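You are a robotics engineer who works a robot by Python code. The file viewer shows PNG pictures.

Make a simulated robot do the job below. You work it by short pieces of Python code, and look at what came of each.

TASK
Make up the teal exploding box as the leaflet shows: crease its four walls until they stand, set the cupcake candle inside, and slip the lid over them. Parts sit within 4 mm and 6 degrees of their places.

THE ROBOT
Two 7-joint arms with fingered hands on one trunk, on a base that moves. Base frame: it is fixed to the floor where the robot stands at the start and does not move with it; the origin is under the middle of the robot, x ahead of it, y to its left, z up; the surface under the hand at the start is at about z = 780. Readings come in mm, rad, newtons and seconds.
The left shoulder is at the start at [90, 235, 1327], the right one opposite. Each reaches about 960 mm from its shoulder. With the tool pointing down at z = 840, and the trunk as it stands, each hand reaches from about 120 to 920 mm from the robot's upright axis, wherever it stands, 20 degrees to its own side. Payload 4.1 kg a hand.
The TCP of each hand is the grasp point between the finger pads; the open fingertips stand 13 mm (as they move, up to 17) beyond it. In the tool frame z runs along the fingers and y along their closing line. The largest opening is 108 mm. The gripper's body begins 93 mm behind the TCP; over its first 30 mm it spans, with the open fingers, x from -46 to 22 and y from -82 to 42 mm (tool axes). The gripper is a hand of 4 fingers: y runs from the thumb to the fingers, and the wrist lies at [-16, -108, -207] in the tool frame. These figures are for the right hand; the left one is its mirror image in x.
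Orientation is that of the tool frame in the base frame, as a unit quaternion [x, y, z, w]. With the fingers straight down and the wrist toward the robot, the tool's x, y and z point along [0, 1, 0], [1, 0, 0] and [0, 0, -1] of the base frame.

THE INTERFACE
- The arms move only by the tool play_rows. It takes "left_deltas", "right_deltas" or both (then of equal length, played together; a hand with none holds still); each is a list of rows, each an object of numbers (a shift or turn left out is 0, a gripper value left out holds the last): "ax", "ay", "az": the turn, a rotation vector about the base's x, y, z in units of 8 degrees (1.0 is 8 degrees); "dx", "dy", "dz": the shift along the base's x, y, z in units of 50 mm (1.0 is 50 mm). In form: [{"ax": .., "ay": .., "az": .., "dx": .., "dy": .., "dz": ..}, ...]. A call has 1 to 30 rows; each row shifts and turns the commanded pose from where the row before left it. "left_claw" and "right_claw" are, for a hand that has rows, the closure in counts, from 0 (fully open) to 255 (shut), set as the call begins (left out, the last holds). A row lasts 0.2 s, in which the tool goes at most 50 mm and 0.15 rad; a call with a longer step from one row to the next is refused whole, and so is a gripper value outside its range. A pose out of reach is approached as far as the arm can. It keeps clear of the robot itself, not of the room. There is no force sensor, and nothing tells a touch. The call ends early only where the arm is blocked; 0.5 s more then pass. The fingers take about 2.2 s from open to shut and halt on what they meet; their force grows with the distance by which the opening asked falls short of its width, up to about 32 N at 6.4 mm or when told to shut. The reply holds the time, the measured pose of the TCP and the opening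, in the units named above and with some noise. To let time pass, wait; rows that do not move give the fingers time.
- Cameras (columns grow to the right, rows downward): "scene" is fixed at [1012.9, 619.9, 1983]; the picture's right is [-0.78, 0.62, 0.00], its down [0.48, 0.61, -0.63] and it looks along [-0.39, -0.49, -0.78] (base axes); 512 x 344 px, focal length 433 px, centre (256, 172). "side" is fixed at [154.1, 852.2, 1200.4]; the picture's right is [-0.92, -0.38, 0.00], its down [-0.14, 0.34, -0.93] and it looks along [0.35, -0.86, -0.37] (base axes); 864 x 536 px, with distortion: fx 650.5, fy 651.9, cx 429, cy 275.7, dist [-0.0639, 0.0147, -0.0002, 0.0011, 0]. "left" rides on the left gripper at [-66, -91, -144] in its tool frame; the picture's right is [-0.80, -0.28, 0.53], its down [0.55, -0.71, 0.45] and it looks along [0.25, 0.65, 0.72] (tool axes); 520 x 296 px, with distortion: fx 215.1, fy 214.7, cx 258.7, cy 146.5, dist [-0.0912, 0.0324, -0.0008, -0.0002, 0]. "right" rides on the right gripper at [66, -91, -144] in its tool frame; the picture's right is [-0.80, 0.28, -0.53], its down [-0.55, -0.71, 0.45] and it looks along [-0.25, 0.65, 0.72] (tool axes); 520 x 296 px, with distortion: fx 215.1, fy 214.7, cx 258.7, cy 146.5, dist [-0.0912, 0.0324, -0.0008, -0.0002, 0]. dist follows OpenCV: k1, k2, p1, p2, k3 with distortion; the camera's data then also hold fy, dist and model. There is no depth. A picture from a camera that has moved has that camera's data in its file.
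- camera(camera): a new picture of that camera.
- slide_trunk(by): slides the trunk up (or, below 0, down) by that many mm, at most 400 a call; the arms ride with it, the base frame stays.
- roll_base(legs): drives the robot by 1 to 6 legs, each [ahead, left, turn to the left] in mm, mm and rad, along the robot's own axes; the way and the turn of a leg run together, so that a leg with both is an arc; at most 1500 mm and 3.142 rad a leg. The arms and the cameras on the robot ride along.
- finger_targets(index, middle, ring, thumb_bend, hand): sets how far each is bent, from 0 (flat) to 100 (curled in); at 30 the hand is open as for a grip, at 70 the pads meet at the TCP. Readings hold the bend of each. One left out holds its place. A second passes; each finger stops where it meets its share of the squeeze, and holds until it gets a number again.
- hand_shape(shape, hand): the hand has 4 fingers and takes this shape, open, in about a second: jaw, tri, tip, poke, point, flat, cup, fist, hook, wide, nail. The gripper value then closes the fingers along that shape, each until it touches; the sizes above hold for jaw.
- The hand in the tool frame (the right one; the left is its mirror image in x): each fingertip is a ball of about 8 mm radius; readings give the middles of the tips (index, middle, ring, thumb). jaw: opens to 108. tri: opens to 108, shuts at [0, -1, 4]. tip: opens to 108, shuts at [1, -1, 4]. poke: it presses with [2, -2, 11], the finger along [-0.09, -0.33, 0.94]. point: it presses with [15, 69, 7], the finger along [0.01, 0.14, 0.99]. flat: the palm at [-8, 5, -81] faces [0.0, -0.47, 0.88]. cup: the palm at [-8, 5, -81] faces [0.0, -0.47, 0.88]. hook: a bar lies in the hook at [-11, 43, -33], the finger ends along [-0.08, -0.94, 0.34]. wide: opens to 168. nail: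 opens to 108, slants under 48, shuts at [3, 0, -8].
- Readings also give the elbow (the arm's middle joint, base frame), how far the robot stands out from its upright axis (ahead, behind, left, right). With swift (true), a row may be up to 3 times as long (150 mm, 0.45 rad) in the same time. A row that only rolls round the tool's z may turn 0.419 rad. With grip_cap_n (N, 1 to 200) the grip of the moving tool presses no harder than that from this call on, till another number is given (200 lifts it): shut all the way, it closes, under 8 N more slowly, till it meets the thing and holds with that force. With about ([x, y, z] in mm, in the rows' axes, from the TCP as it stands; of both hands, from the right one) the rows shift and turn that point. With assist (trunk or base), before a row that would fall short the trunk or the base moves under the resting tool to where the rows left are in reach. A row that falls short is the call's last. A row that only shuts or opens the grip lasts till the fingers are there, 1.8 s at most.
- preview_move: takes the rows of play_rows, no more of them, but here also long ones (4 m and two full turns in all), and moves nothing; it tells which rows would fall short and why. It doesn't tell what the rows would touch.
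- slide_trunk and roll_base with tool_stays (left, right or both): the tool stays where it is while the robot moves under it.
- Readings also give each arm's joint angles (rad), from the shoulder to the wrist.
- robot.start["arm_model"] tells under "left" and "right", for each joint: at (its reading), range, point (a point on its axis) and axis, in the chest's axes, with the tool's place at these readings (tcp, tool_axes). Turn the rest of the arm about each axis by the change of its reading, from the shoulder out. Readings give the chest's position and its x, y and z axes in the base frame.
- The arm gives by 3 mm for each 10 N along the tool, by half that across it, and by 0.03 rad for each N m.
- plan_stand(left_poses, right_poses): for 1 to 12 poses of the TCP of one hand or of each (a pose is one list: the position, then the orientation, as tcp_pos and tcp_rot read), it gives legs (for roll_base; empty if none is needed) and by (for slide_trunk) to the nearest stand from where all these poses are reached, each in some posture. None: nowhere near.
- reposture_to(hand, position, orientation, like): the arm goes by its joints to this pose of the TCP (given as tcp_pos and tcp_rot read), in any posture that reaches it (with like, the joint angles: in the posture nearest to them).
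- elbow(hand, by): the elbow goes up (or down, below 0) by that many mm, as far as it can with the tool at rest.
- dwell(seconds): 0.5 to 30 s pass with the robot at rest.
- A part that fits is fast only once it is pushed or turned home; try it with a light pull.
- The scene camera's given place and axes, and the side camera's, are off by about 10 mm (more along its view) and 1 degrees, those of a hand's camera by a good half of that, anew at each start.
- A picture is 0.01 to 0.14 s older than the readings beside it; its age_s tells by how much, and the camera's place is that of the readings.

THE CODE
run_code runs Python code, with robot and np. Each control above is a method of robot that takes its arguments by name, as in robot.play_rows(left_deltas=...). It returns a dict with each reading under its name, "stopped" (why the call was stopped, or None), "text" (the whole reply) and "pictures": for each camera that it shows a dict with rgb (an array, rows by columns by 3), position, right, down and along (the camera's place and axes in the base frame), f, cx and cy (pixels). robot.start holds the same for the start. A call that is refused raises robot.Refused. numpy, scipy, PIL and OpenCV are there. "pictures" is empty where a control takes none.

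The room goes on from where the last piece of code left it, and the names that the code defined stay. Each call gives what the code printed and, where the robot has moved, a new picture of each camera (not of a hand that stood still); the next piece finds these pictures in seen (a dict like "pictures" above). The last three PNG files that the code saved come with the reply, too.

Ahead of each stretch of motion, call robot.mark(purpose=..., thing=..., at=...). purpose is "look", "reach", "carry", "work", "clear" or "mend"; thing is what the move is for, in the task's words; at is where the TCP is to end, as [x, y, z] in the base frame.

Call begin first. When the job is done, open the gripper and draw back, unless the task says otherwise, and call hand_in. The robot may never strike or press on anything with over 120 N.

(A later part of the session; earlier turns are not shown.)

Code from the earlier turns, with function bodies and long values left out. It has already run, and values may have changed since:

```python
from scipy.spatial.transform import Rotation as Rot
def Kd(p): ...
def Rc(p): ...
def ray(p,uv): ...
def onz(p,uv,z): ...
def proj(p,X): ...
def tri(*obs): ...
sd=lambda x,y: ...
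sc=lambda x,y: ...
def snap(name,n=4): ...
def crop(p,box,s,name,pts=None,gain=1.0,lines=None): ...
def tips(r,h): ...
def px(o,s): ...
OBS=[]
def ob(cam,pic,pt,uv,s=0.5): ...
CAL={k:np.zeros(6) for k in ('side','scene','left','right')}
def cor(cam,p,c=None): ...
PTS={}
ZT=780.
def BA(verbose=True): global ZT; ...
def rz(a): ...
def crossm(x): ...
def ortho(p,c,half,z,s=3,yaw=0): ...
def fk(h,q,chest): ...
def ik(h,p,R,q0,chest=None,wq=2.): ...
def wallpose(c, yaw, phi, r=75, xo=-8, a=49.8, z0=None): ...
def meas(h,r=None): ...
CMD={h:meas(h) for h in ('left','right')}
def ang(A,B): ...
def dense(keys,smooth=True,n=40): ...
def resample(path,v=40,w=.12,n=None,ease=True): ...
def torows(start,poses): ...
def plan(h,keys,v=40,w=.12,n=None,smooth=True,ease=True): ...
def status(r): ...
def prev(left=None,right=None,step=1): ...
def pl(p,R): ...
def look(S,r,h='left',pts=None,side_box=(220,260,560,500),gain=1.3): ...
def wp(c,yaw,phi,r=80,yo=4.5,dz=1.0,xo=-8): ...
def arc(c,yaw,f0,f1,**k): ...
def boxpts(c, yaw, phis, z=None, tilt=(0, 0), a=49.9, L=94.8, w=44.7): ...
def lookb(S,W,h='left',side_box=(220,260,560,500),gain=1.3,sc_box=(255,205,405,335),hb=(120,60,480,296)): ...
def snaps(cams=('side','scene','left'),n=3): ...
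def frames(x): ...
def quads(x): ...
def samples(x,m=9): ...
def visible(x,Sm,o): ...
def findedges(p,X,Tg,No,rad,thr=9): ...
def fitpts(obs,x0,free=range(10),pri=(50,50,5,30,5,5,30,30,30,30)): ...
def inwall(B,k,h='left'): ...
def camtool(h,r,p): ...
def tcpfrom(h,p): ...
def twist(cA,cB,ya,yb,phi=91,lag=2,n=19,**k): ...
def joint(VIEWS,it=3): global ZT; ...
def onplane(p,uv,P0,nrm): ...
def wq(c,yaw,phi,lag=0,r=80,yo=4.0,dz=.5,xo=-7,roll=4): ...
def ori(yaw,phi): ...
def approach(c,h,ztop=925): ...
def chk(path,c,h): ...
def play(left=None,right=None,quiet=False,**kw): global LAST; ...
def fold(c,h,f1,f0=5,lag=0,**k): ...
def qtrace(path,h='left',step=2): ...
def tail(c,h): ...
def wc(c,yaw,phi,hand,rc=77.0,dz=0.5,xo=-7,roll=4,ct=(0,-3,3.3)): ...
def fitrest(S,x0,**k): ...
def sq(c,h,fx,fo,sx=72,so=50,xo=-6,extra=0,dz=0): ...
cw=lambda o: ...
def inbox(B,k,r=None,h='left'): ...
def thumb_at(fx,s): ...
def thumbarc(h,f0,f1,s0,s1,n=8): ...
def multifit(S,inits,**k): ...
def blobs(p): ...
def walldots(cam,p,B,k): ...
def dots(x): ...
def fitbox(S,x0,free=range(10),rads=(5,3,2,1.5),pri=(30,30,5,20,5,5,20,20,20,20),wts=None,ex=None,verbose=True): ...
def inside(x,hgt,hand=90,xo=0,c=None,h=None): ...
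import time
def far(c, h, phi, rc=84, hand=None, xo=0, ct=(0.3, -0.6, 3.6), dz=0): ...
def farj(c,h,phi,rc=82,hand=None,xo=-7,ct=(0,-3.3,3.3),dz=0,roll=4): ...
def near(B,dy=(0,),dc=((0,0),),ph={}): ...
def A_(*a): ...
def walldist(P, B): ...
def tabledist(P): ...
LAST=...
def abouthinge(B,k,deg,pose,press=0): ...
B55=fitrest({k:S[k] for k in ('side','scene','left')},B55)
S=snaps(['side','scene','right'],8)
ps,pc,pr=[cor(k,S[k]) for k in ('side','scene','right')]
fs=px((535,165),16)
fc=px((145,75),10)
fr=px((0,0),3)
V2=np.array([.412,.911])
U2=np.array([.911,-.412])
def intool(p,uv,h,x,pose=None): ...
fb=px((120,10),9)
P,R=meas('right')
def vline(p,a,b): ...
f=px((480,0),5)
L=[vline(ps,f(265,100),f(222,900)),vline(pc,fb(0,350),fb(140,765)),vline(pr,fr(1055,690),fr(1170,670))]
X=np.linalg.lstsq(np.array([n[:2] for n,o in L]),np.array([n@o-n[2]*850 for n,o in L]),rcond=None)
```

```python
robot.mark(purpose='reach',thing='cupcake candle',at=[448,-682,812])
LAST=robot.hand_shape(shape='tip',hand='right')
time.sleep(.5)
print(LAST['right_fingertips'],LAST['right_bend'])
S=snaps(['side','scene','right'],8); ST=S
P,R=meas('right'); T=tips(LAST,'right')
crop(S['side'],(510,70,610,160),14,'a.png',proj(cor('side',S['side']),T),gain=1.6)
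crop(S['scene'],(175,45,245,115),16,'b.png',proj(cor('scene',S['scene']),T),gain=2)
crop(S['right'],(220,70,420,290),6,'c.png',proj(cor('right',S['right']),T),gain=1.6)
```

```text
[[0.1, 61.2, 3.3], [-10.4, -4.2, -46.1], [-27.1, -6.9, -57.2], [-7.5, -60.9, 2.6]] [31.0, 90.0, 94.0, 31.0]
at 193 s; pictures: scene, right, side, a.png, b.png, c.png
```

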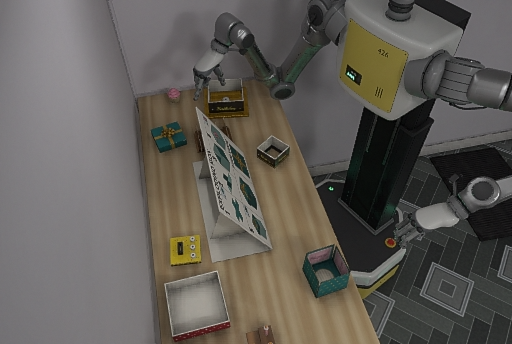

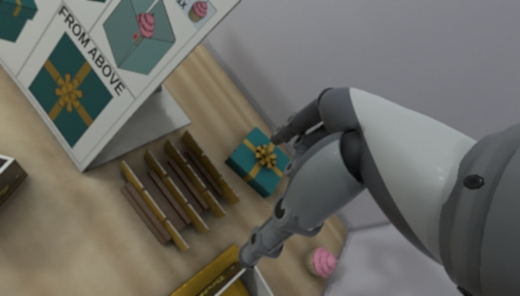

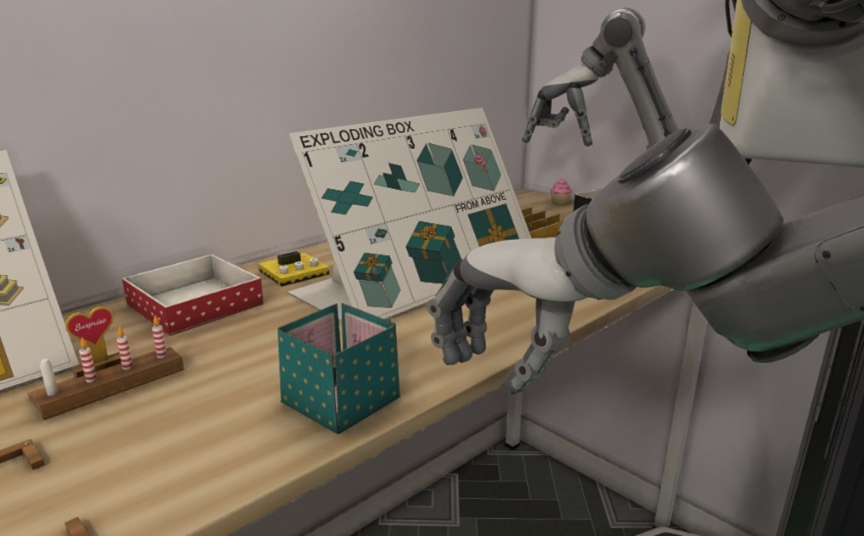

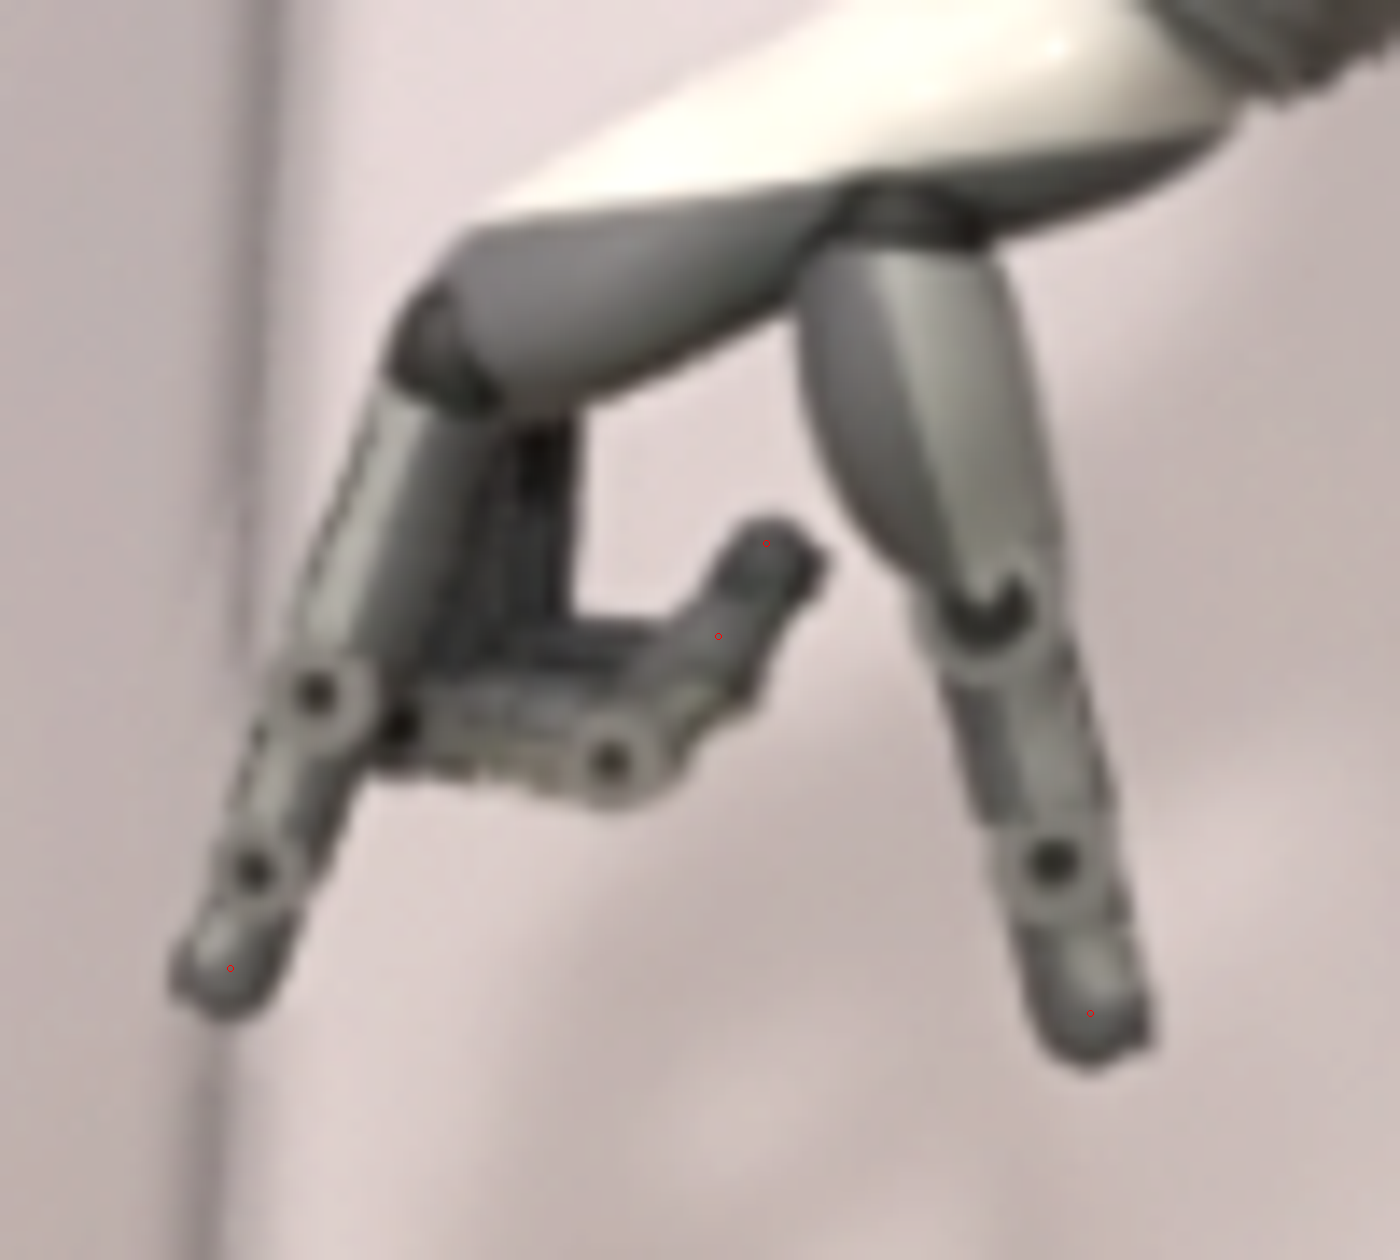

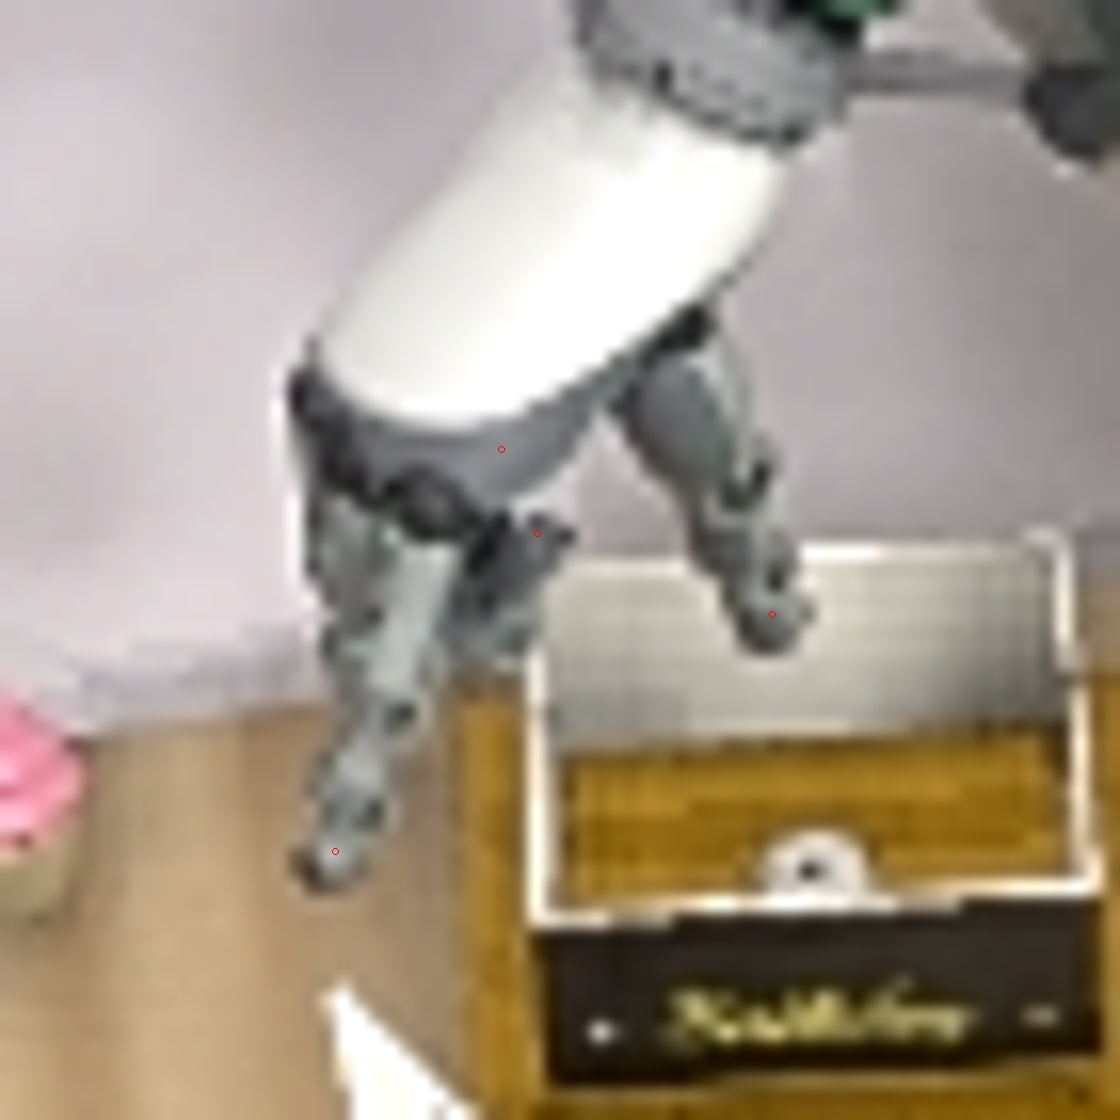

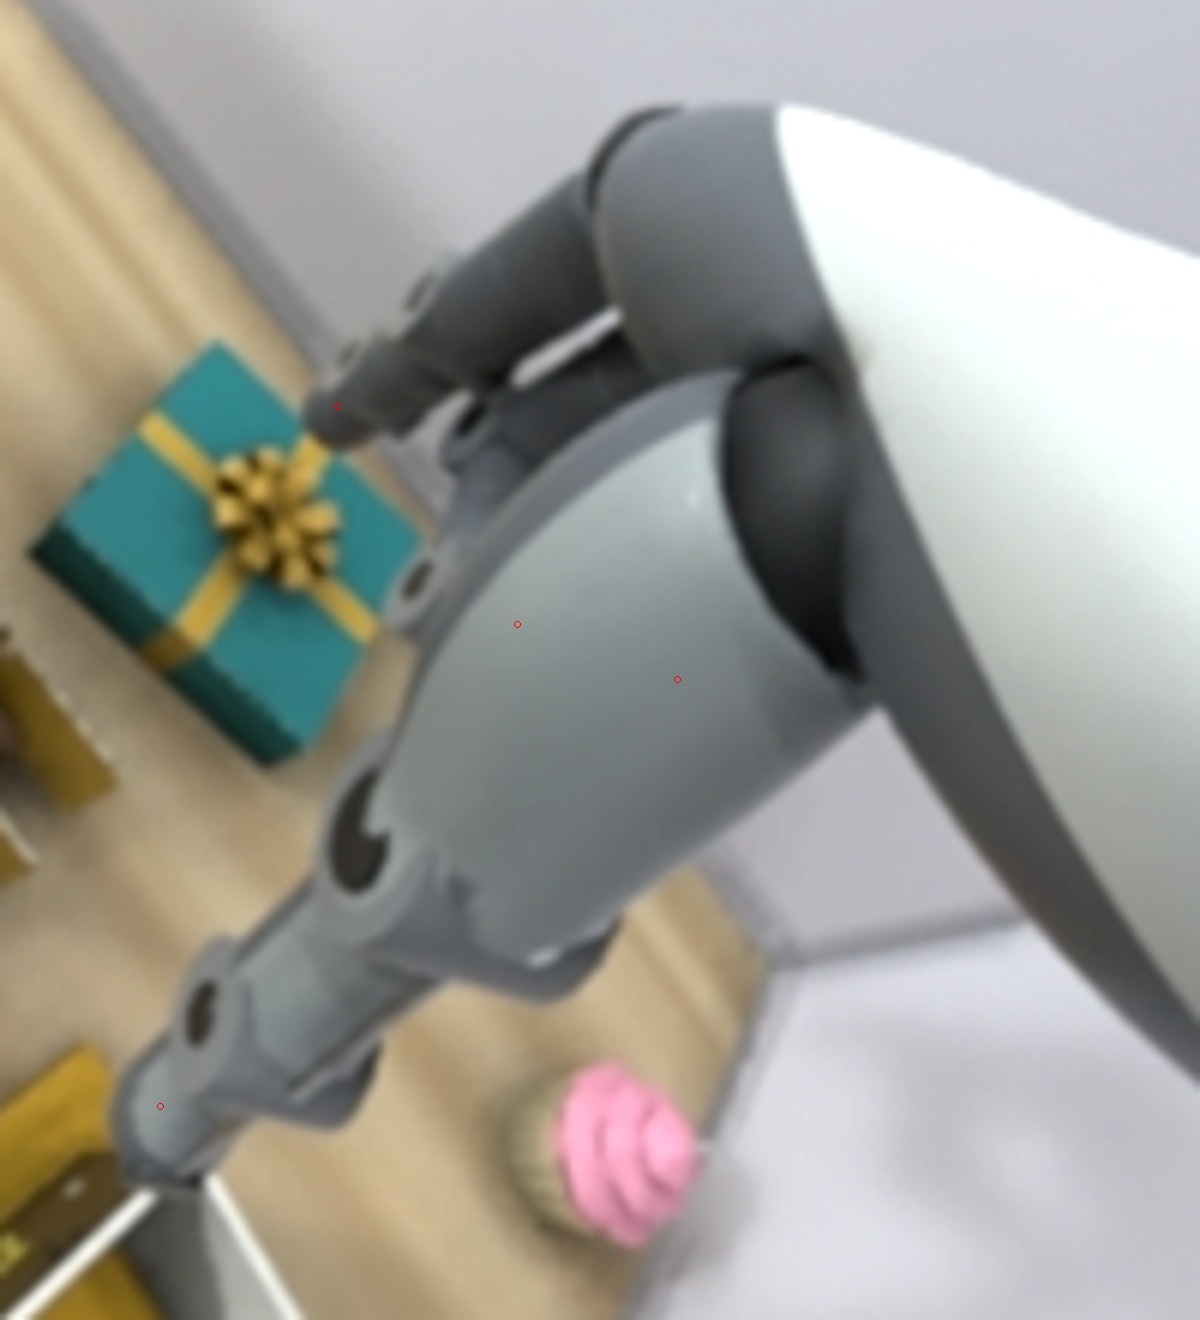

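```python
ps,pc,pr=[cor(k,S[k]) for k in ('side','scene','right')]
f=px((510,70),14); g=px((220,70),6); fb=px((175,45),16); P,R=meas('right')
for n,a,b,c_ in [('iPIP',(317,692),(422,290),(398,712)),('iDIP',(254,872),(350,355),(368,810)),('mPIP',(400,725),(468,420),None),('mDIP',(612,762),(418,580),None),('tMCP',(985,610),(358,840),(750,485)),('tIP',(1052,862),(200,1012),(772,575)),('itip',(222,968),(338,410),(332,858)),('ttip',(1088,1018),(160,1110),(770,618))]:
    X,e=tri((ps,f(*a)),(pr,g(*b))); s=f'{n} {R.T@(X-P)} {e}'
    if c_: X,e=tri((ps,f(*a)),(pc,fb(*c_))); s+=f' | {R.T@(X-P)} {e}'
    print(s)
print('ring inner',intool(ps,f(572,612),'right',-30),'mid bottom',intool(ps,f(615,808),'right',-10),intool(ps,f(380,778),'right',-10))
```

```text
iPIP [ 11.92  47.83 -38.55] [0.2, 0.2] | [ 12.91  47.77 -38.19] [0.4, 0.4]
iDIP [  7.98  56.61 -12.15] [0.2, 0.2] | [  8.88  56.3  -12.05] [0.1, 0.1]
mPIP [ -5.82  39.37 -31.55] [0.4, 0.4]
mDIP [ -5.83   8.72 -28.38] [0.1, 0.1]
tMCP [  9.08 -45.47 -53.96] [0.9, 0.9] | [ 13.29 -45.16 -54.71] [0.3, 0.3]
tIP [  2.41 -55.64 -19.63] [0.2, 0.2] | [  3.66 -55.14 -19.4 ] [0.7, 0.7]
itip [-0.63 62.15  3.9 ] [0.6, 0.6] | [ 0.98 62.5   3.46] [0.4, 0.4]
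ttip [ -8.   -60.78   3.34] [0.3, 0.3] | [ -7.72 -60.45   3.34] [0.1, 0.1]
ring inner [-30.    21.   -45.78] mid bottom [-10.     8.83 -21.39] [-10.    43.1  -23.57]
at 193 s; pictures: none, as the robot has not moved
```

```python
from scipy.optimize import minimize
def handpts(w=52,ex=0):
    t=w/2+8+ex; s=(61-t)/(61-26)
    lerp=lambda a,b:np.array(a,float)+(np.array(b,float)-a)*s
    idx=[(14,33,-87),lerp((4,48,-38.5),(4,41,-39)),lerp((1,56.5,-12),(1.5,34.7,-13)),(0,t-.5,4.2)]
    thb=[(8,-32,-104),lerp((-1,-45.3,-54),(1,-39,-53.5)),lerp((-6,-55.4,-19.6),(-1.5,-33.7,-19.5)),(lerp([-7.5],[-1.8])[0],-t-.5,3)]
    mid=[(-10,37,-85),(-14,38,-31.5),(-12.5,7.5,-30.5),(-9.5,-4,-50)]
    rng=[(-34,33,-85),(-32,28.5,-37),(-29,-1,-41),(-27,-7.5,-59)]
    out=[];nm=[]
    for n,ch_,rs in (('i',idx,(10,9,8.5,8)),('t',thb,(14,11.5,10,8)),('m',mid,(10,9,8.5,8)),('r',rng,(10,9,8.5,8))):
        for j in range(3):
            for a in np.linspace(0,1,9): out.append(np.r_[np.array(ch_[j])*(1-a)+np.array(ch_[j+1])*a,rs[j]*(1-a)+rs[j+1]*a]); nm.append(f'{n}{j+a:.1f}')
    return np.array(out),nm
def grasp(yaw,pitch,roll):  # roll>0: top of the hand toward tool +x
    R=ori(yaw,pitch); return R@Rot.from_rotvec([0,-np.radians(roll),0]).as_matrix()
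CT=np.array([-1.5,-.5,3.6])
def clear(x,hc,ex=0,det=False,off=(0,0)):
    Hp,nm=handpts(52,ex); R=grasp(45+x[0],x[1],x[2]); Pw=(Hp[:,:3]-CT)@R.T+[off[0],off[1],hc]; r=Hp[:,3]
    out={}
    for k,n in enumerate([(1,0),(0,1),(-1,0),(0,-1)]):
        s=Pw[:,:2]@n; lim=49.7-np.minimum(Pw[:,2],95)*.021; dz=np.maximum(Pw[:,2]-95,0)
        d=np.where(dz>0,np.hypot(lim-s,dz),lim-s)-r; out[k]=(round(d.min(),1),nm[d.argmin()])
    rad=np.hypot(Pw[:,0]-off[0],Pw[:,1]-off[1]); m=np.array([n[0] in 'mr' for n in nm])
    d=(.766*rad+.643*(Pw[:,2]-62)-r)[m]; out['top']=(round(d.min(),1),)
    return out
print(grasp(0,90,10)[:,2])
for hc in (28,31,34,42):
    best=None
    for x0 in ([0,90,0],[5,86,5],[-10,86,8],[15,86,5]):
        s=minimize(lambda x:-min(v[0] for k,v in clear(x,hc).items() if k!='top')+.003*np.abs(x-[0,90,0]).sum(),x0,method='Nelder-Mead',options=dict(initial_simplex=np.array(x0)+np.vstack([np.zeros(3),4*np.eye(3)])))
        if best is None or s.fun<best.fun: best=s
    print(hc,best.x,clear(best.x,hc),'\n   open',clear(best.x,hc,4),'\n   straight',clear([0,90,0],hc))
```

```text
[ 0.   -0.17 -0.98]
28 [10.32 84.37  4.24] {0: (np.float64(2.4), 'r0.6'), 1: (np.float64(2.4), 'i1.0'), 2: (np.float64(2.4), 't0.6'), 3: (np.float64(2.8), 't1.0'), 'top': (np.float64(-0.2),)} 
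   open {0: (np.float64(2.4), 'r0.6'), 1: (np.float64(1.7), 'i1.0'), 2: (np.float64(2.2), 't0.6'), 3: (np.float64(2.1), 't1.0'), 'top': (np.float64(-0.2),)} 
   straight {0: (np.float64(-6.1), 'r0.5'), 1: (np.float64(3.7), 'i0.5'), 2: (np.float64(6.3), 't0.8'), 3: (np.float64(9.6), 't1.0'), 'top': (np.float64(2.0),)}
31 [ 9.91 84.21  4.35] {0: (np.float64(2.5), 'r0.6'), 1: (np.float64(2.5), 'i1.0'), 2: (np.float64(2.5), 't0.8'), 3: (np.float64(2.9), 't1.0'), 'top': (np.float64(1.6),)} 
   open {0: (np.float64(2.5), 'r0.6'), 1: (np.float64(1.8), 'i1.0'), 2: (np.float64(2.3), 't0.8'), 3: (np.float64(2.2), 't1.0'), 'top': (np.float64(1.6),)} 
   straight {0: (np.float64(-6.1), 'r0.5'), 1: (np.float64(3.9), 'i0.6'), 2: (np.float64(6.3), 't0.9'), 3: (np.float64(9.6), 't1.0'), 'top': (np.float64(3.9),)}
34 [ 9.01 84.36  4.55] {0: (np.float64(2.5), 'r0.8'), 1: (np.float64(2.5), 'i1.0'), 2: (np.float64(2.5), 't0.8'), 3: (np.float64(3.6), 't1.0'), 'top': (np.float64(3.5),)} 
   open {0: (np.float64(2.5), 'r0.8'), 1: (np.float64(1.8), 'i1.0'), 2: (np.float64(2.3), 't0.8'), 3: (np.float64(2.8), 't1.0'), 'top': (np.float64(3.5),)} 
   straight {0: (np.float64(-5.4), 'r0.6'), 1: (np.float64(3.9), 'i0.6'), 2: (np.float64(6.5), 't0.9'), 3: (np.float64(9.5), 't1.0'), 'top': (np.float64(5.8),)}
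42 [ 8.12 83.64  4.84] {0: (np.float64(2.9), 'r1.0'), 1: (np.float64(2.9), 'i1.0'), 2: (np.float64(2.9), 't0.9'), 3: (np.float64(3.6), 't1.0'), 'top': (np.float64(8.5),)} 
   open {0: (np.float64(2.9), 'r1.0'), 1: (np.float64(2.2), 'i1.0'), 2: (np.float64(2.6), 't0.9'), 3: (np.float64(2.8), 't1.0'), 'top': (np.float64(8.5),)} 
   straight {0: (np.float64(-4.8), 'r0.8'), 1: (np.float64(4.1), 'i0.8'), 2: (np.float64(7.0), 't1.0'), 3: (np.float64(9.5), 't1.1'), 'top': (np.float64(11.0),)}
at 193 s; pictures: none, as the robot has not moved
```

```python
CUP=A_(448,-682); HC=28.5; GP=(84.5,4.0)
def cpose(c,hc,yaw,pitch=None,roll=None):
    R=grasp(yaw,GP[0] if pitch is None else pitch,GP[1] if roll is None else roll); return np.r_[c,ZT+hc]-R@CT,R
def uv(u,v): return u*U2+v*V2
def rtrace(path,dz=0,step=2,h='right',q=None):
    ch=(np.array(LAST['chest position'])+[0,0,dz],np.array(LAST['chest axes']).T); q=np.array(LAST[h+'_joint angles']) if q is None else q
    for p,R in path[step-1::step]:
        q,e=ik(h,p,R,q,ch,wq=6.); pts=fk(h,q,ch)[2]; el=pts[3]; wr=pts[5]
        print(p.round(),q,round(e,1),'elbow',el.round(),'u,v',round(el[:2]@U2),round(el[:2]@V2),'wrist v',round(wr[:2]@V2))
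    return q
print(LAST['right_elbow'],fk('right',np.array(LAST['right_joint angles']),(np.array(LAST['chest position']),np.array(LAST['chest axes']).T))[2])
CMD['right']=meas('right')
keys=[cpose(uv(665,-390),150,-40),cpose(CUP,85,-52),cpose(CUP,HC,-52)]
keys2=[cpose(CUP,90,-52),cpose(uv(620,-330),150,-35),cpose(uv(450,-150),150,-10),cpose(uv(400,100),150,15),cpose(uv(360,380),150,33),cpose(B55[:2],135,36),cpose(B55[:2],HC,36)]
for dz in (150,):
    print('dz',dz)
    ch=(np.array(LAST['chest position']),np.array(LAST['chest axes']).T); q=np.array(LAST['right_joint angles'])
    for z in np.linspace(0,dz,6): q,e=ik('right',*CMD['right'],q,(ch[0]+[0,0,z],ch[1]),wq=6.)
    path=plan('right',keys,v=35); q=rtrace(path,dz,q=q)
    C0=CMD['right']; CMD['right']=path[-1]; path2=plan('right',keys2,v=45); CMD['right']=C0; rtrace(path2,dz,q=q)
```

```text
[126.2, -380.9, 901.4] [array([  67.32, -163.7 , 1255.23]), array([  68.98, -237.3 , 1255.38]), array([  77.56, -276.52, 1147.84]), array([ 125.85, -380.86,  903.59]), array([ 199.03, -393.08,  985.09]), array([ 305.88, -449.  , 1185.32]), array([ 338.97, -448.93, 1141.37])]
dz 150
[ 427. -485.  974.] [-0.16  0.27  0.34  2.18  0.35 -1.43 -0.03] 0.0 elbow [  31. -350. 1040.] u,v 173 -306 wrist v -306
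[ 437. -549.  962.] [-0.11  0.27  0.41  2.04  0.22 -1.33  0.06] 0.1 elbow [  51. -350. 1039.] u,v 191 -298 wrist v -331
[ 444. -606.  943.] [-0.05  0.25  0.48  1.87  0.06 -1.23  0.18] 0.1 elbow [  78. -347. 1037.] u,v 214 -284 wrist v -349
[ 448. -658.  911.] [ 0.03  0.25  0.54  1.65 -0.09 -1.12  0.32] 0.1 elbow [ 109. -349. 1040.] u,v 243 -273 wrist v -368
[ 449. -681.  852.] [ 0.08  0.25  0.58  1.41 -0.19 -0.95  0.43] 0.1 elbow [ 128. -347. 1042.] u,v 260 -263 wrist v -377
[ 449. -681.  812.] [ 0.09  0.24  0.58  1.28 -0.22 -0.82  0.46] 0.1 elbow [ 133. -345. 1042.] u,v 263 -259 wrist v -378
[ 449. -679.  881.] [ 0.07  0.26  0.57  1.51 -0.15 -1.03  0.39] 0.1 elbow [ 124. -351. 1042.] u,v 258 -268 wrist v -377
[ 439. -604.  926.] [-0.04  0.19  0.48  1.83 -0.08 -1.19  0.29] 0.1 elbow [  81. -326. 1032.] u,v 208 -264 wrist v -333
[ 419. -517.  934.] [-0.18  0.13  0.34  2.06 -0.02 -1.22  0.19] 0.1 elbow [  28. -296. 1028.] u,v 147 -258 wrist v -289
[ 382. -435.  934.] [-0.34  0.05  0.19  2.23 -0.04 -1.2   0.12] 0.1 elbow [ -33. -258. 1034.] u,v 76 -248 wrist v -250
[ 352. -351.  934.] [-0.48 -0.03 -0.01  2.34 -0.13 -1.15  0.07] 0.1 elbow [ -82. -216. 1050.] u,v 14 -230 wrist v -202
[ 354. -262.  934.] [-0.53 -0.09 -0.24  2.35 -0.25 -1.12  0.03] 0.1 elbow [ -95. -185. 1059.] u,v -10 -208 wrist v -138
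[ 375. -175.  934.] [-0.49 -0.13 -0.43  2.28 -0.36 -1.13  0.01] 0.1 elbow [ -78. -168. 1055.] u,v -2 -185 wrist v -68
[401. -89. 934.] [-0.4  -0.17 -0.57  2.17 -0.42 -1.16  0.02] 0.1 elbow [ -46. -152. 1047.] u,v 20 -158 wrist v 5
[425.  -2. 934.] [-0.29 -0.22 -0.68  2.02 -0.46 -1.17  0.05] 0.1 elbow [  -6. -134. 1042.] u,v 49 -124 wrist v 81
[451.  84. 934.] [-0.14 -0.28 -0.75  1.82 -0.47 -1.17  0.12] 0.1 elbow [  45. -112. 1043.] u,v 87 -84 wrist v 162
[476. 170. 934.] [ 0.04 -0.34 -0.81  1.58 -0.45 -1.14  0.24] 0.1 elbow [ 103.  -88. 1053.] u,v 130 -38 wrist v 244
[497. 257. 929.] [ 0.27 -0.4  -0.87  1.28 -0.4  -1.08  0.44] 0.2 elbow [ 167.  -61. 1078.] u,v 178 13 wrist v 328
[504. 291. 866.] [ 0.41 -0.4  -0.96  0.95 -0.37 -0.88  0.67] 0.2 elbow [ 204.  -55. 1094.] u,v 208 34 wrist v 361
[504. 291. 812.] [ 0.48 -0.4  -1.05  0.71 -0.39 -0.71  0.88] 0.2 elbow [ 219.  -51. 1103.] u,v 220 44 wrist v 361
at 193 s; pictures: none, as the robot has not moved
```

```python
robot.mark(purpose='reach',thing='cupcake candle',at=cpose(CUP,HC,-52)[0].tolist())
LAST=robot.slide_trunk(by=125,tool_stays='right')
CMD['left']=meas('left'); CMD['right']=meas('right'); status(LAST)
keys=[cpose(uv(668,-385),150,-40),cpose(CUP+6*V2,98,-52)]
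path=plan('right',keys,v=38); print(len(path))
q=rtrace(path,0)
r=prev(right=path+[cpose(CUP,HC,-52)])
```

```text
t=195.0 stopped=None
 left [ 294.8  380.8 1048.1] err [0. 0. 0.] rot err [0. 0. 0.] open 35.2 q [-1.134, 1.346, 0.082, 2.419, -0.435, -0.194, 1.347] elbow [-109.1, 585.0, 1380.4]
 right [ 418.  -433.4  975.2] err [0. 0. 0.] rot err [0. 0. 0.] open 101.7 q [-0.124, 0.194, 0.363, 2.321, 0.41, -1.623, -0.152] elbow [51.4, -322.5, 1002.8] 
 chest [2.1, 0.7, 1376.6]
10
[ 430. -482.  973.] [-0.08  0.21  0.41  2.23  0.32 -1.56 -0.09] 0.0 elbow [  63. -330. 1005.] u,v 194 -275 wrist v -301
[ 442. -540.  962.] [-0.04  0.21  0.47  2.1   0.19 -1.45 -0.01] 0.0 elbow [  81. -333. 1005.] u,v 211 -270 wrist v -321
[ 450. -596.  945.] [ 0.01  0.21  0.53  1.94  0.05 -1.34  0.1 ] 0.1 elbow [ 102. -334. 1007.] u,v 230 -263 wrist v -340
[ 452. -650.  914.] [ 0.08  0.22  0.59  1.74 -0.09 -1.21  0.24] 0.1 elbow [ 126. -339. 1011.] u,v 254 -257 wrist v -361
[ 452. -676.  882.] [ 0.11  0.23  0.63  1.58 -0.18 -1.12  0.33] 0.1 elbow [ 140. -340. 1014.] u,v 268 -253 wrist v -372
every row is in reach
right fingertips at the last pose, as now bent (base frame): [[485.0, -730.0, 817.0], [437.0, -679.0, 865.0], [421.0, -685.0, 874.0], [405.0, -639.0, 807.0]]
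at 196 s; pictures: scene, left, side
```

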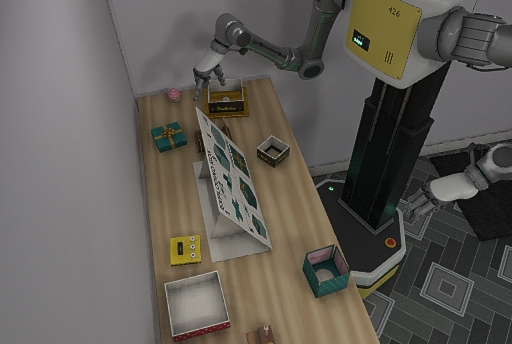

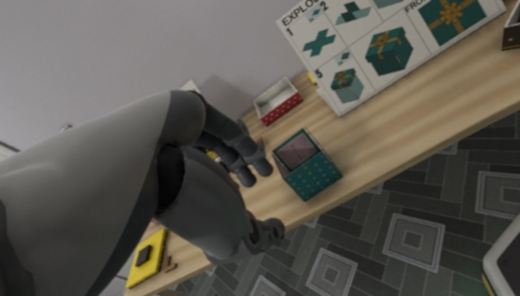

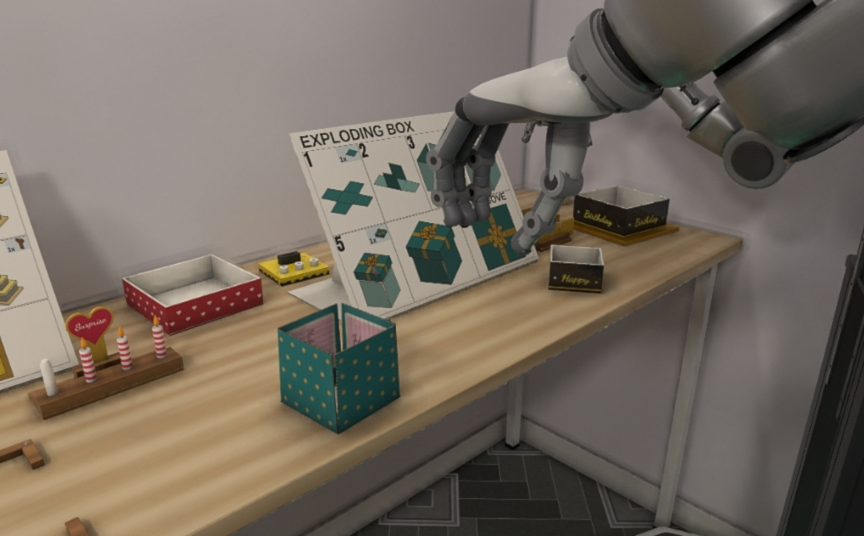

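```python
r=play(right=path,right_claw=75,grip_cap_n=8)
print(r['right_fingertips'],r['right_bend'])
S=snaps(['scene','right'],6); SG=S
pr2=cor('right',S['right']); pc=cor('scene',S['scene'])
def ring(c,z,r,n=40): a=np.linspace(0,2*np.pi,n); return np.stack([c[0]+r*np.cos(a),c[1]+r*np.sin(a),np.full(n,z)],1)
def cuplines(c): return [ring(c,ZT,22),ring(c,ZT+31,26.3),np.array([[c[0],c[1],ZT+62],[c[0],c[1],ZT+70]])]
u0=proj(pr2,[np.r_[CUP,ZT+31]])[0]; print(u0)
bx=(int(u0[0])-60,int(u0[1])-60,int(u0[0])+60,int(u0[1])+60); print(bx)
crop(S['right'],bx,10,'a.png',gain=1.3,lines=[proj(pr2,l) for l in cuplines(CUP)])
crop(S['scene'],(135,20,275,130),9,'b.png',gain=1.6,lines=[proj(pc,l) for l in cuplines(CUP)])
```

```text
t=200.1 stopped=None
 left [ 295.1  380.3 1048.6] err [ 0.3 -0.5  0.5] rot err [0. 0. 0.] open 35.2 q [-1.124, 1.342, 0.07, 2.416, -0.44, -0.194, 1.346] elbow [-112.5, 583.0, 1385.1]
 right [ 450.8 -677.5  883.4] err [-1.15 -1.91  1.72] rot err [-0.06  0.07  0.18] open 79.3 q [0.094, 0.237, 0.611, 1.588, -0.162, -1.114, 0.347] elbow [133.6, -343.8, 1016.4] 
 chest [1.6, 0.9, 1380.7]
[[0.4, 45.5, 4.3], [-10.5, -4.5, -50.6], [-27.4, -7.9, -59.1], [-5.4, -45.9, 3.1]] [41.0, 93.0, 95.0, 40.0]
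[224.25 208.09]
(164, 148, 284, 268)
at 200 s; pictures: scene, right, side, a.png, b.png
```

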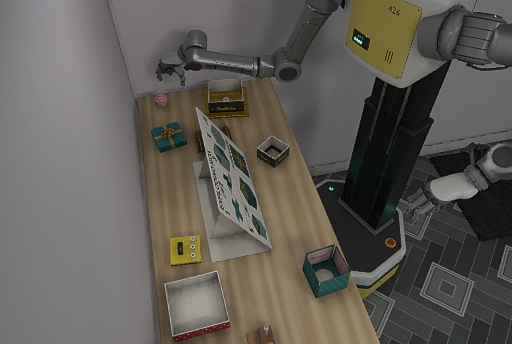

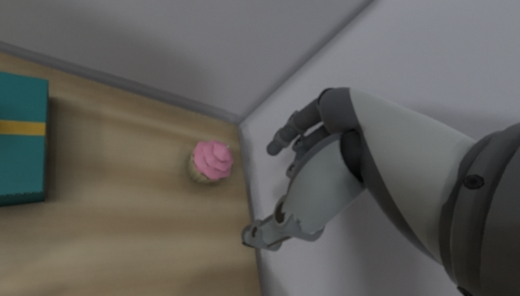

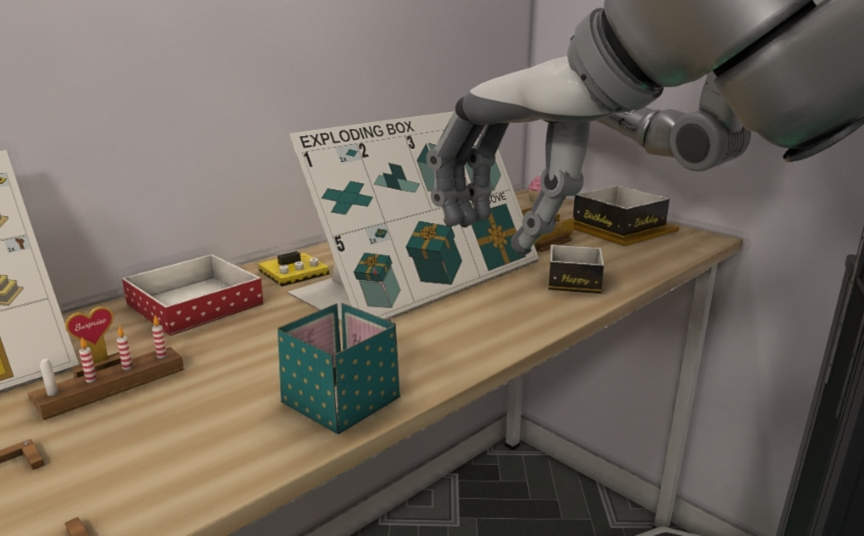

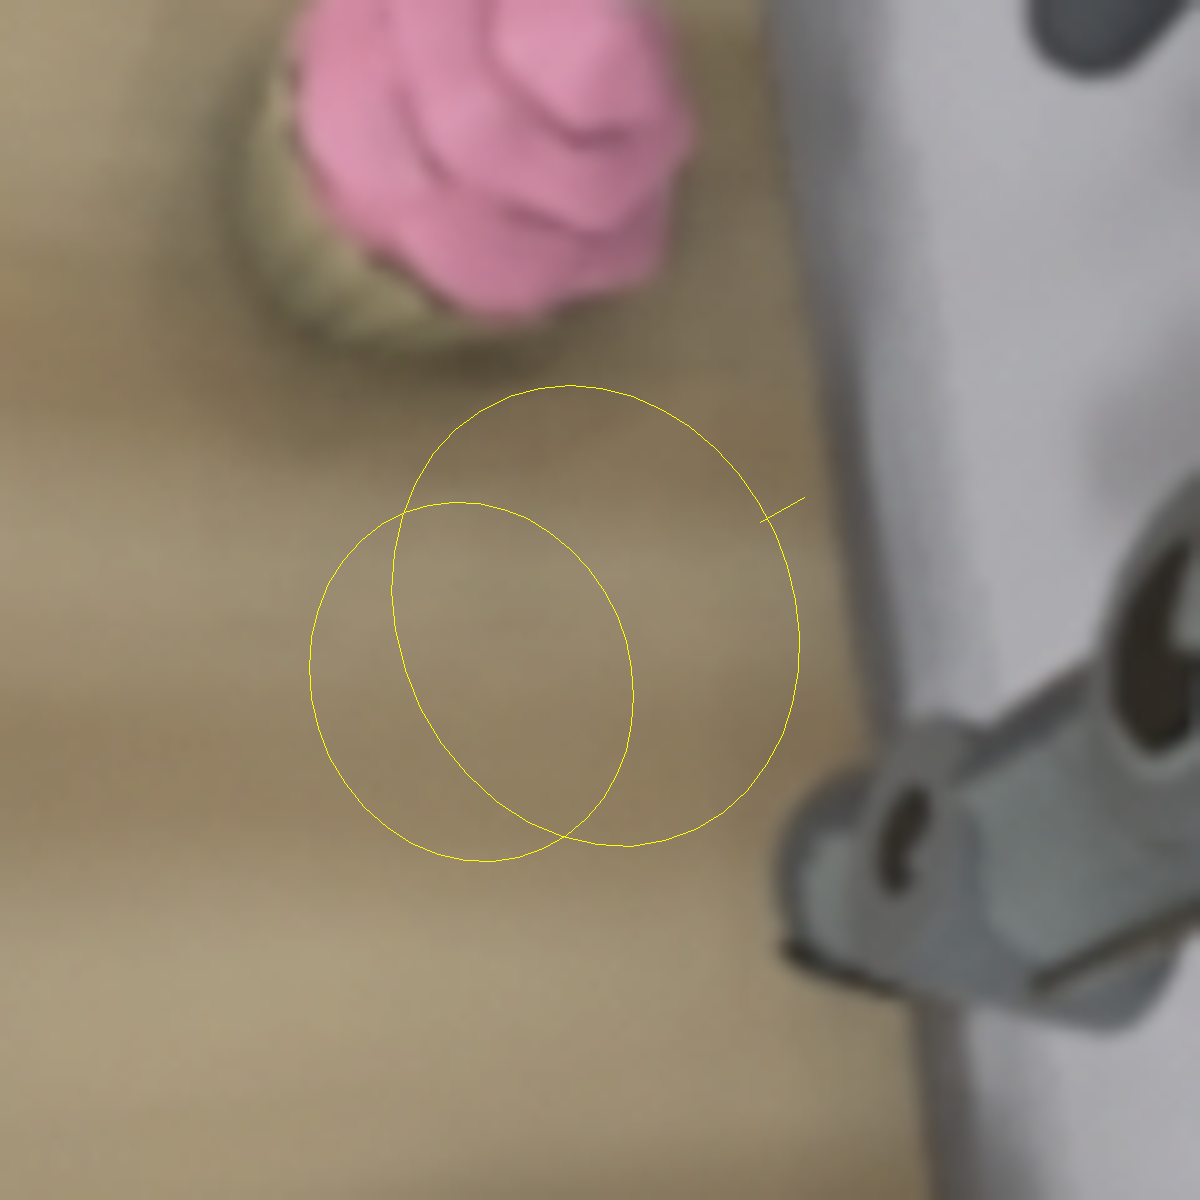

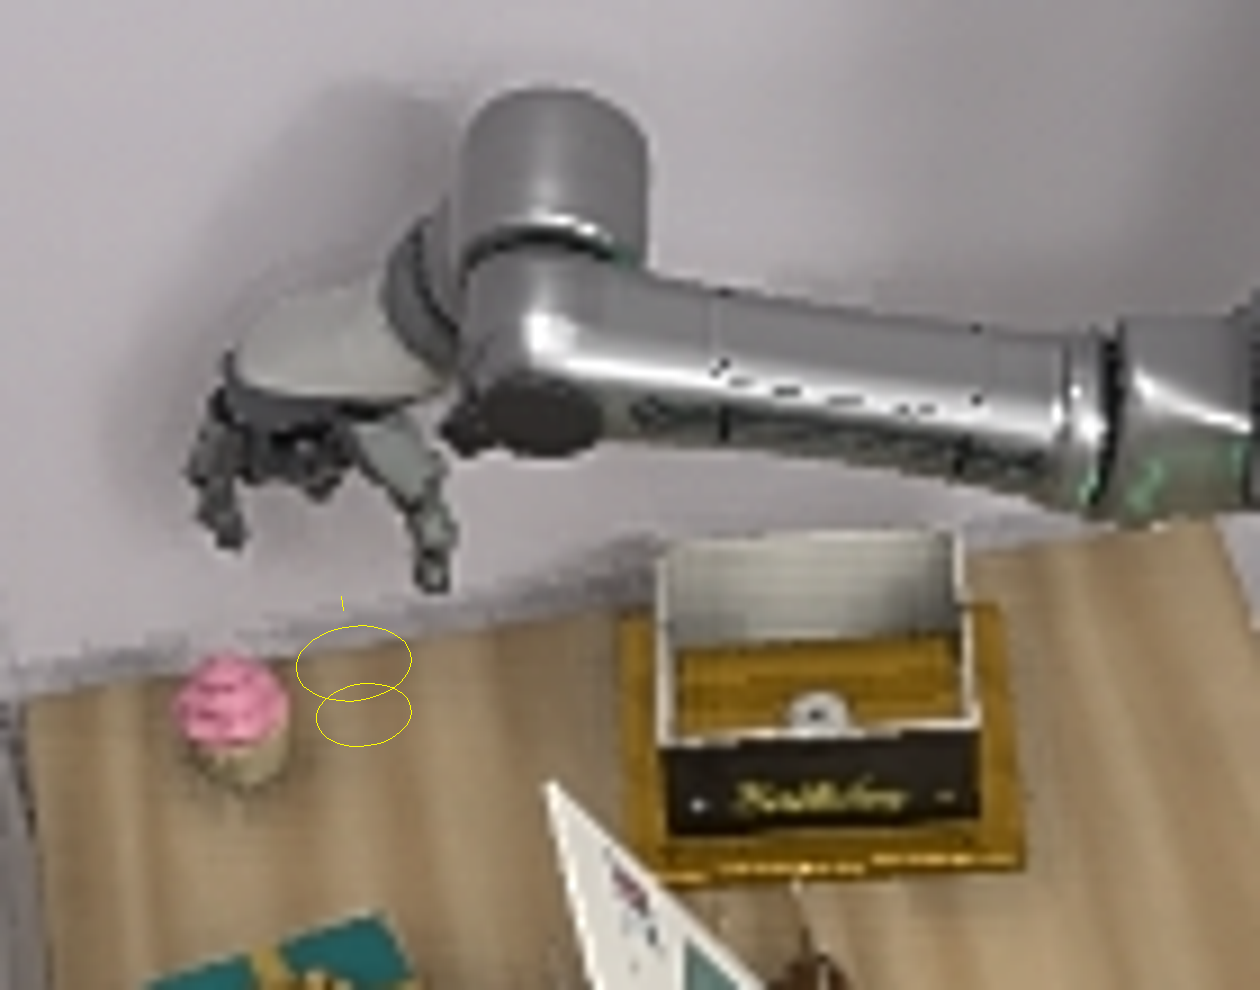

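```python
S=snaps(['side','scene','right'],6); SG2=S
ps,pc,pr2=[cor(k,S[k]) for k in ('side','scene','right')]
def pinkmask(p):
    a=p['rgb'].astype(float); return (a[...,0]-a[...,1])/(a.sum(2)/3+20)
def pinkc(p,uv0,w):
    m=pinkmask(p); x0,y0=int(uv0[0])-w,int(uv0[1])-w; s=m[y0:y0+2*w,x0:x0+2*w]; t=np.clip((s-.18)/.12,0,1); yy,xx=np.mgrid[:2*w,:2*w]
    return np.array([x0+(t*xx).sum()/t.sum(),y0+(t*yy).sum()/t.sum()]),t.sum()
for Sx in (SG,SG2): print(pinkc(Sx['right'],(213,160),35),pinkc(Sx['scene'],(160,98),10))
X,e=tri((pr2,pinkc(S['right'],(213,160),35)[0]),(pc,pinkc(S['scene'],(160,98),10)[0])); print(X,e,X[:2]@U2,X[:2]@V2)
CUP2=X[:2]
crop(S['right'],(165,115,265,215),10,'a.png',gain=1.3,lines=[proj(pr2,l) for l in cuplines(CUP2)])
crop(S['scene'],(140,80,185,120),18,'b.png',gain=1.6,lines=[proj(pc,l) for l in cuplines(CUP2)])
crop(S['side'],(510,160,565,215),16,'c.png',gain=1.6,lines=[proj(ps,l) for l in cuplines(CUP2)])
```

```text
(array([212.57, 159.1 ]), np.float64(1222.9473478005825)) (array([160.09,  97.75]), np.float64(108.8173982490669))
(array([212.58, 159.11]), np.float64(1221.7083479537355)) (array([160.13,  97.77]), np.float64(109.76247927111126))
[ 506.83 -695.1   810.12] [2.0, 2.0] 748.1045559759797 -424.42654458508014
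at 200 s; pictures: a.png, b.png, c.png
```

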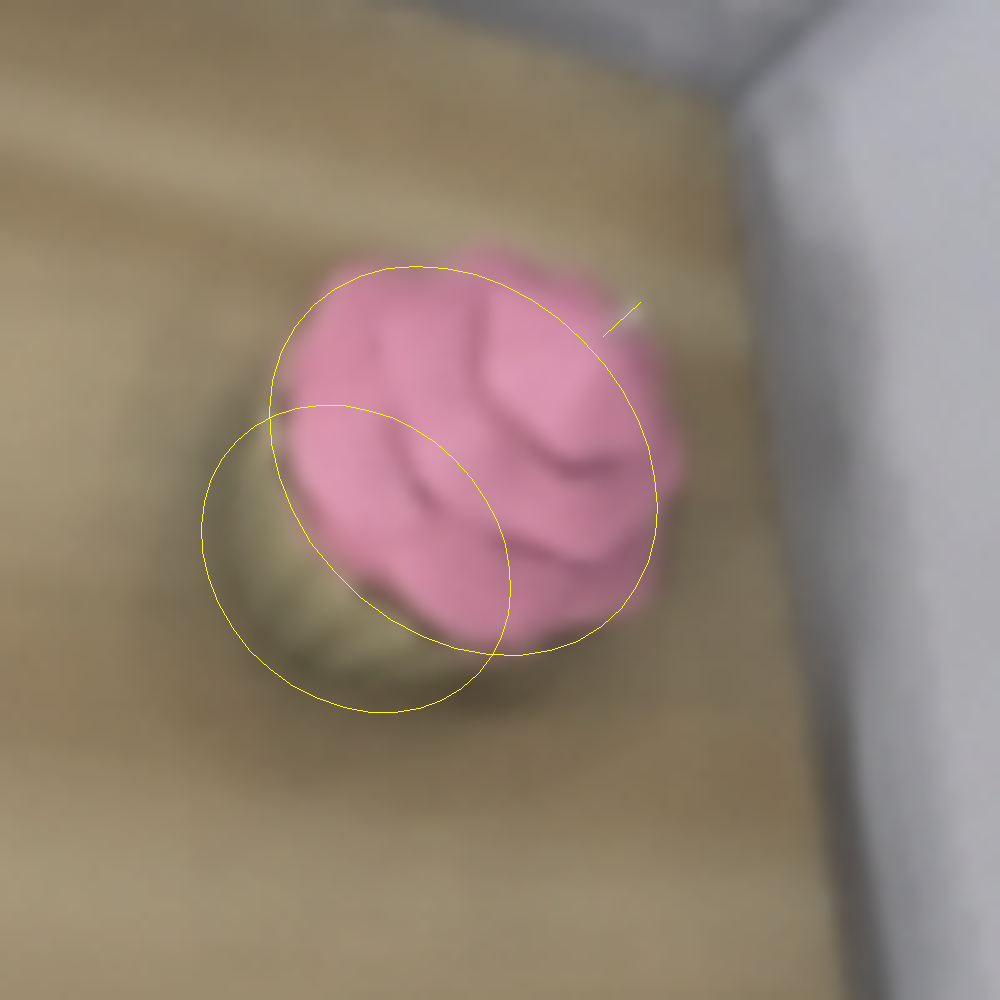

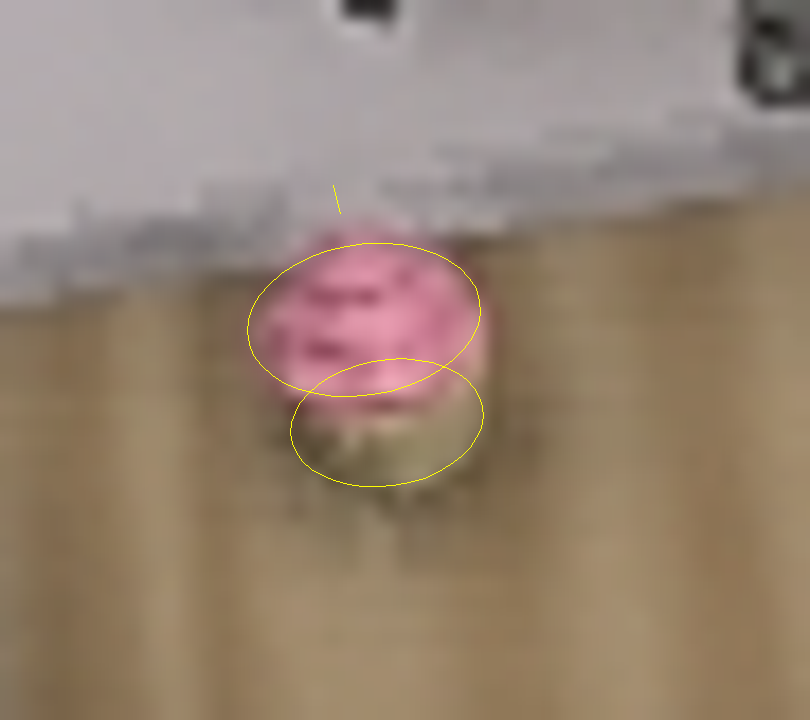

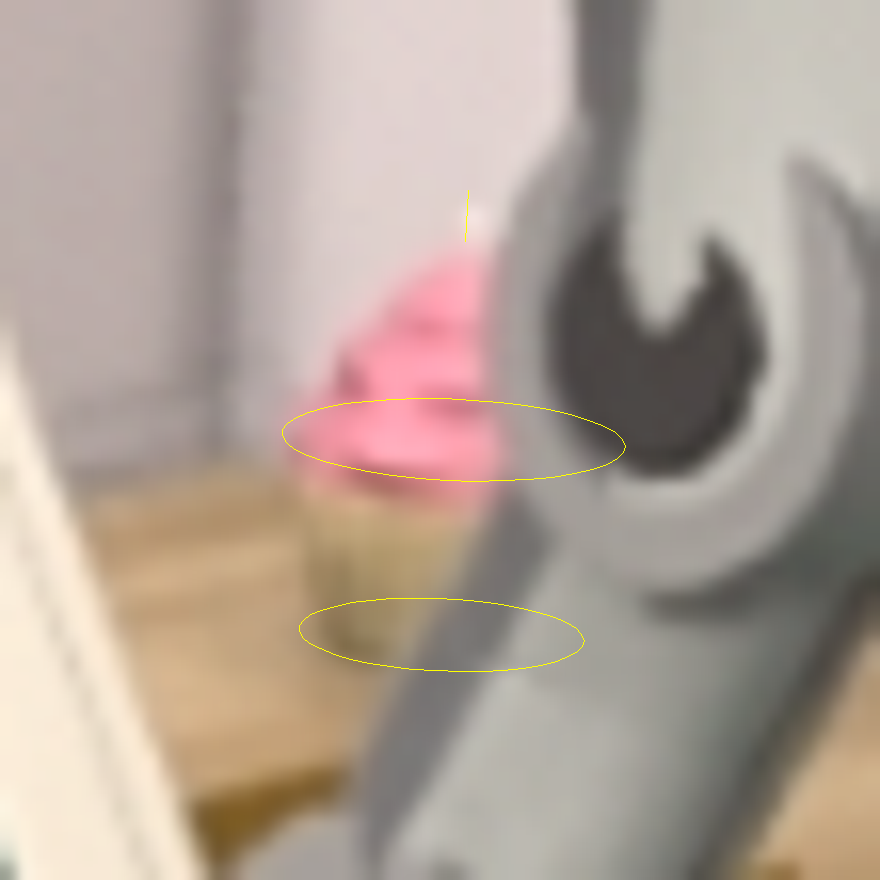

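```python
CUP=A_(507.5,-695)
robot.mark(purpose='reach',thing='cupcake candle',at=cpose(CUP,HC,-52)[0].tolist())
keys=[cpose(CUP-A_(14,-3),92,-52),cpose(CUP,70,-52),cpose(CUP,42,-52)]
path=plan('right',keys,v=20); print(len(path))
r=play(right=path)
print(r['right_fingertips'],r['right_bend'])
S=snaps(['side','scene','right'],6); SG3=S
ps,pc,pr3=[cor(k,S[k]) for k in ('side','scene','right')]
crop(S['right'],(200,115,340,265),8,'a.png',proj(pr3,tips(r,'right')),gain=1.3,lines=[proj(pr3,l) for l in cuplines(CUP)])
crop(S['scene'],(135,55,205,120),14,'b.png',proj(pc,tips(r,'right')),gain=1.6,lines=[proj(pc,l) for l in cuplines(CUP)])
crop(S['side'],(500,140,575,215),12,'c.png',proj(ps,tips(r,'right')),gain=1.6,lines=[proj(ps,l) for l in cuplines(CUP)])
```

```text
7
t=202.4 stopped=None
 left [ 293.2  381.2 1048.6] err [-1.6  0.4  0.5] rot err [0. 0. 0.] open 35.2 q [-1.126, 1.342, 0.07, 2.416, -0.44, -0.194, 1.344] elbow [-112.5, 583.0, 1385.1]
 right [ 507.2 -695.9  828.1] err [-1.78 -1.85  2.42] rot err [-0.02 -0.04  0.19] open 79.3 q [0.22, 0.291, 0.59, 1.229, -0.229, -0.899, 0.433] elbow [185.9, -360.8, 1033.9] 
 chest [2.0, 0.7, 1380.7]
[[0.4, 45.5, 4.3], [-10.5, -4.5, -50.6], [-27.4, -7.9, -59.1], [-5.4, -45.9, 3.1]] [41.0, 93.0, 95.0, 40.0]
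at 202 s; pictures: scene, right, side, a.png, b.png, c.png
```

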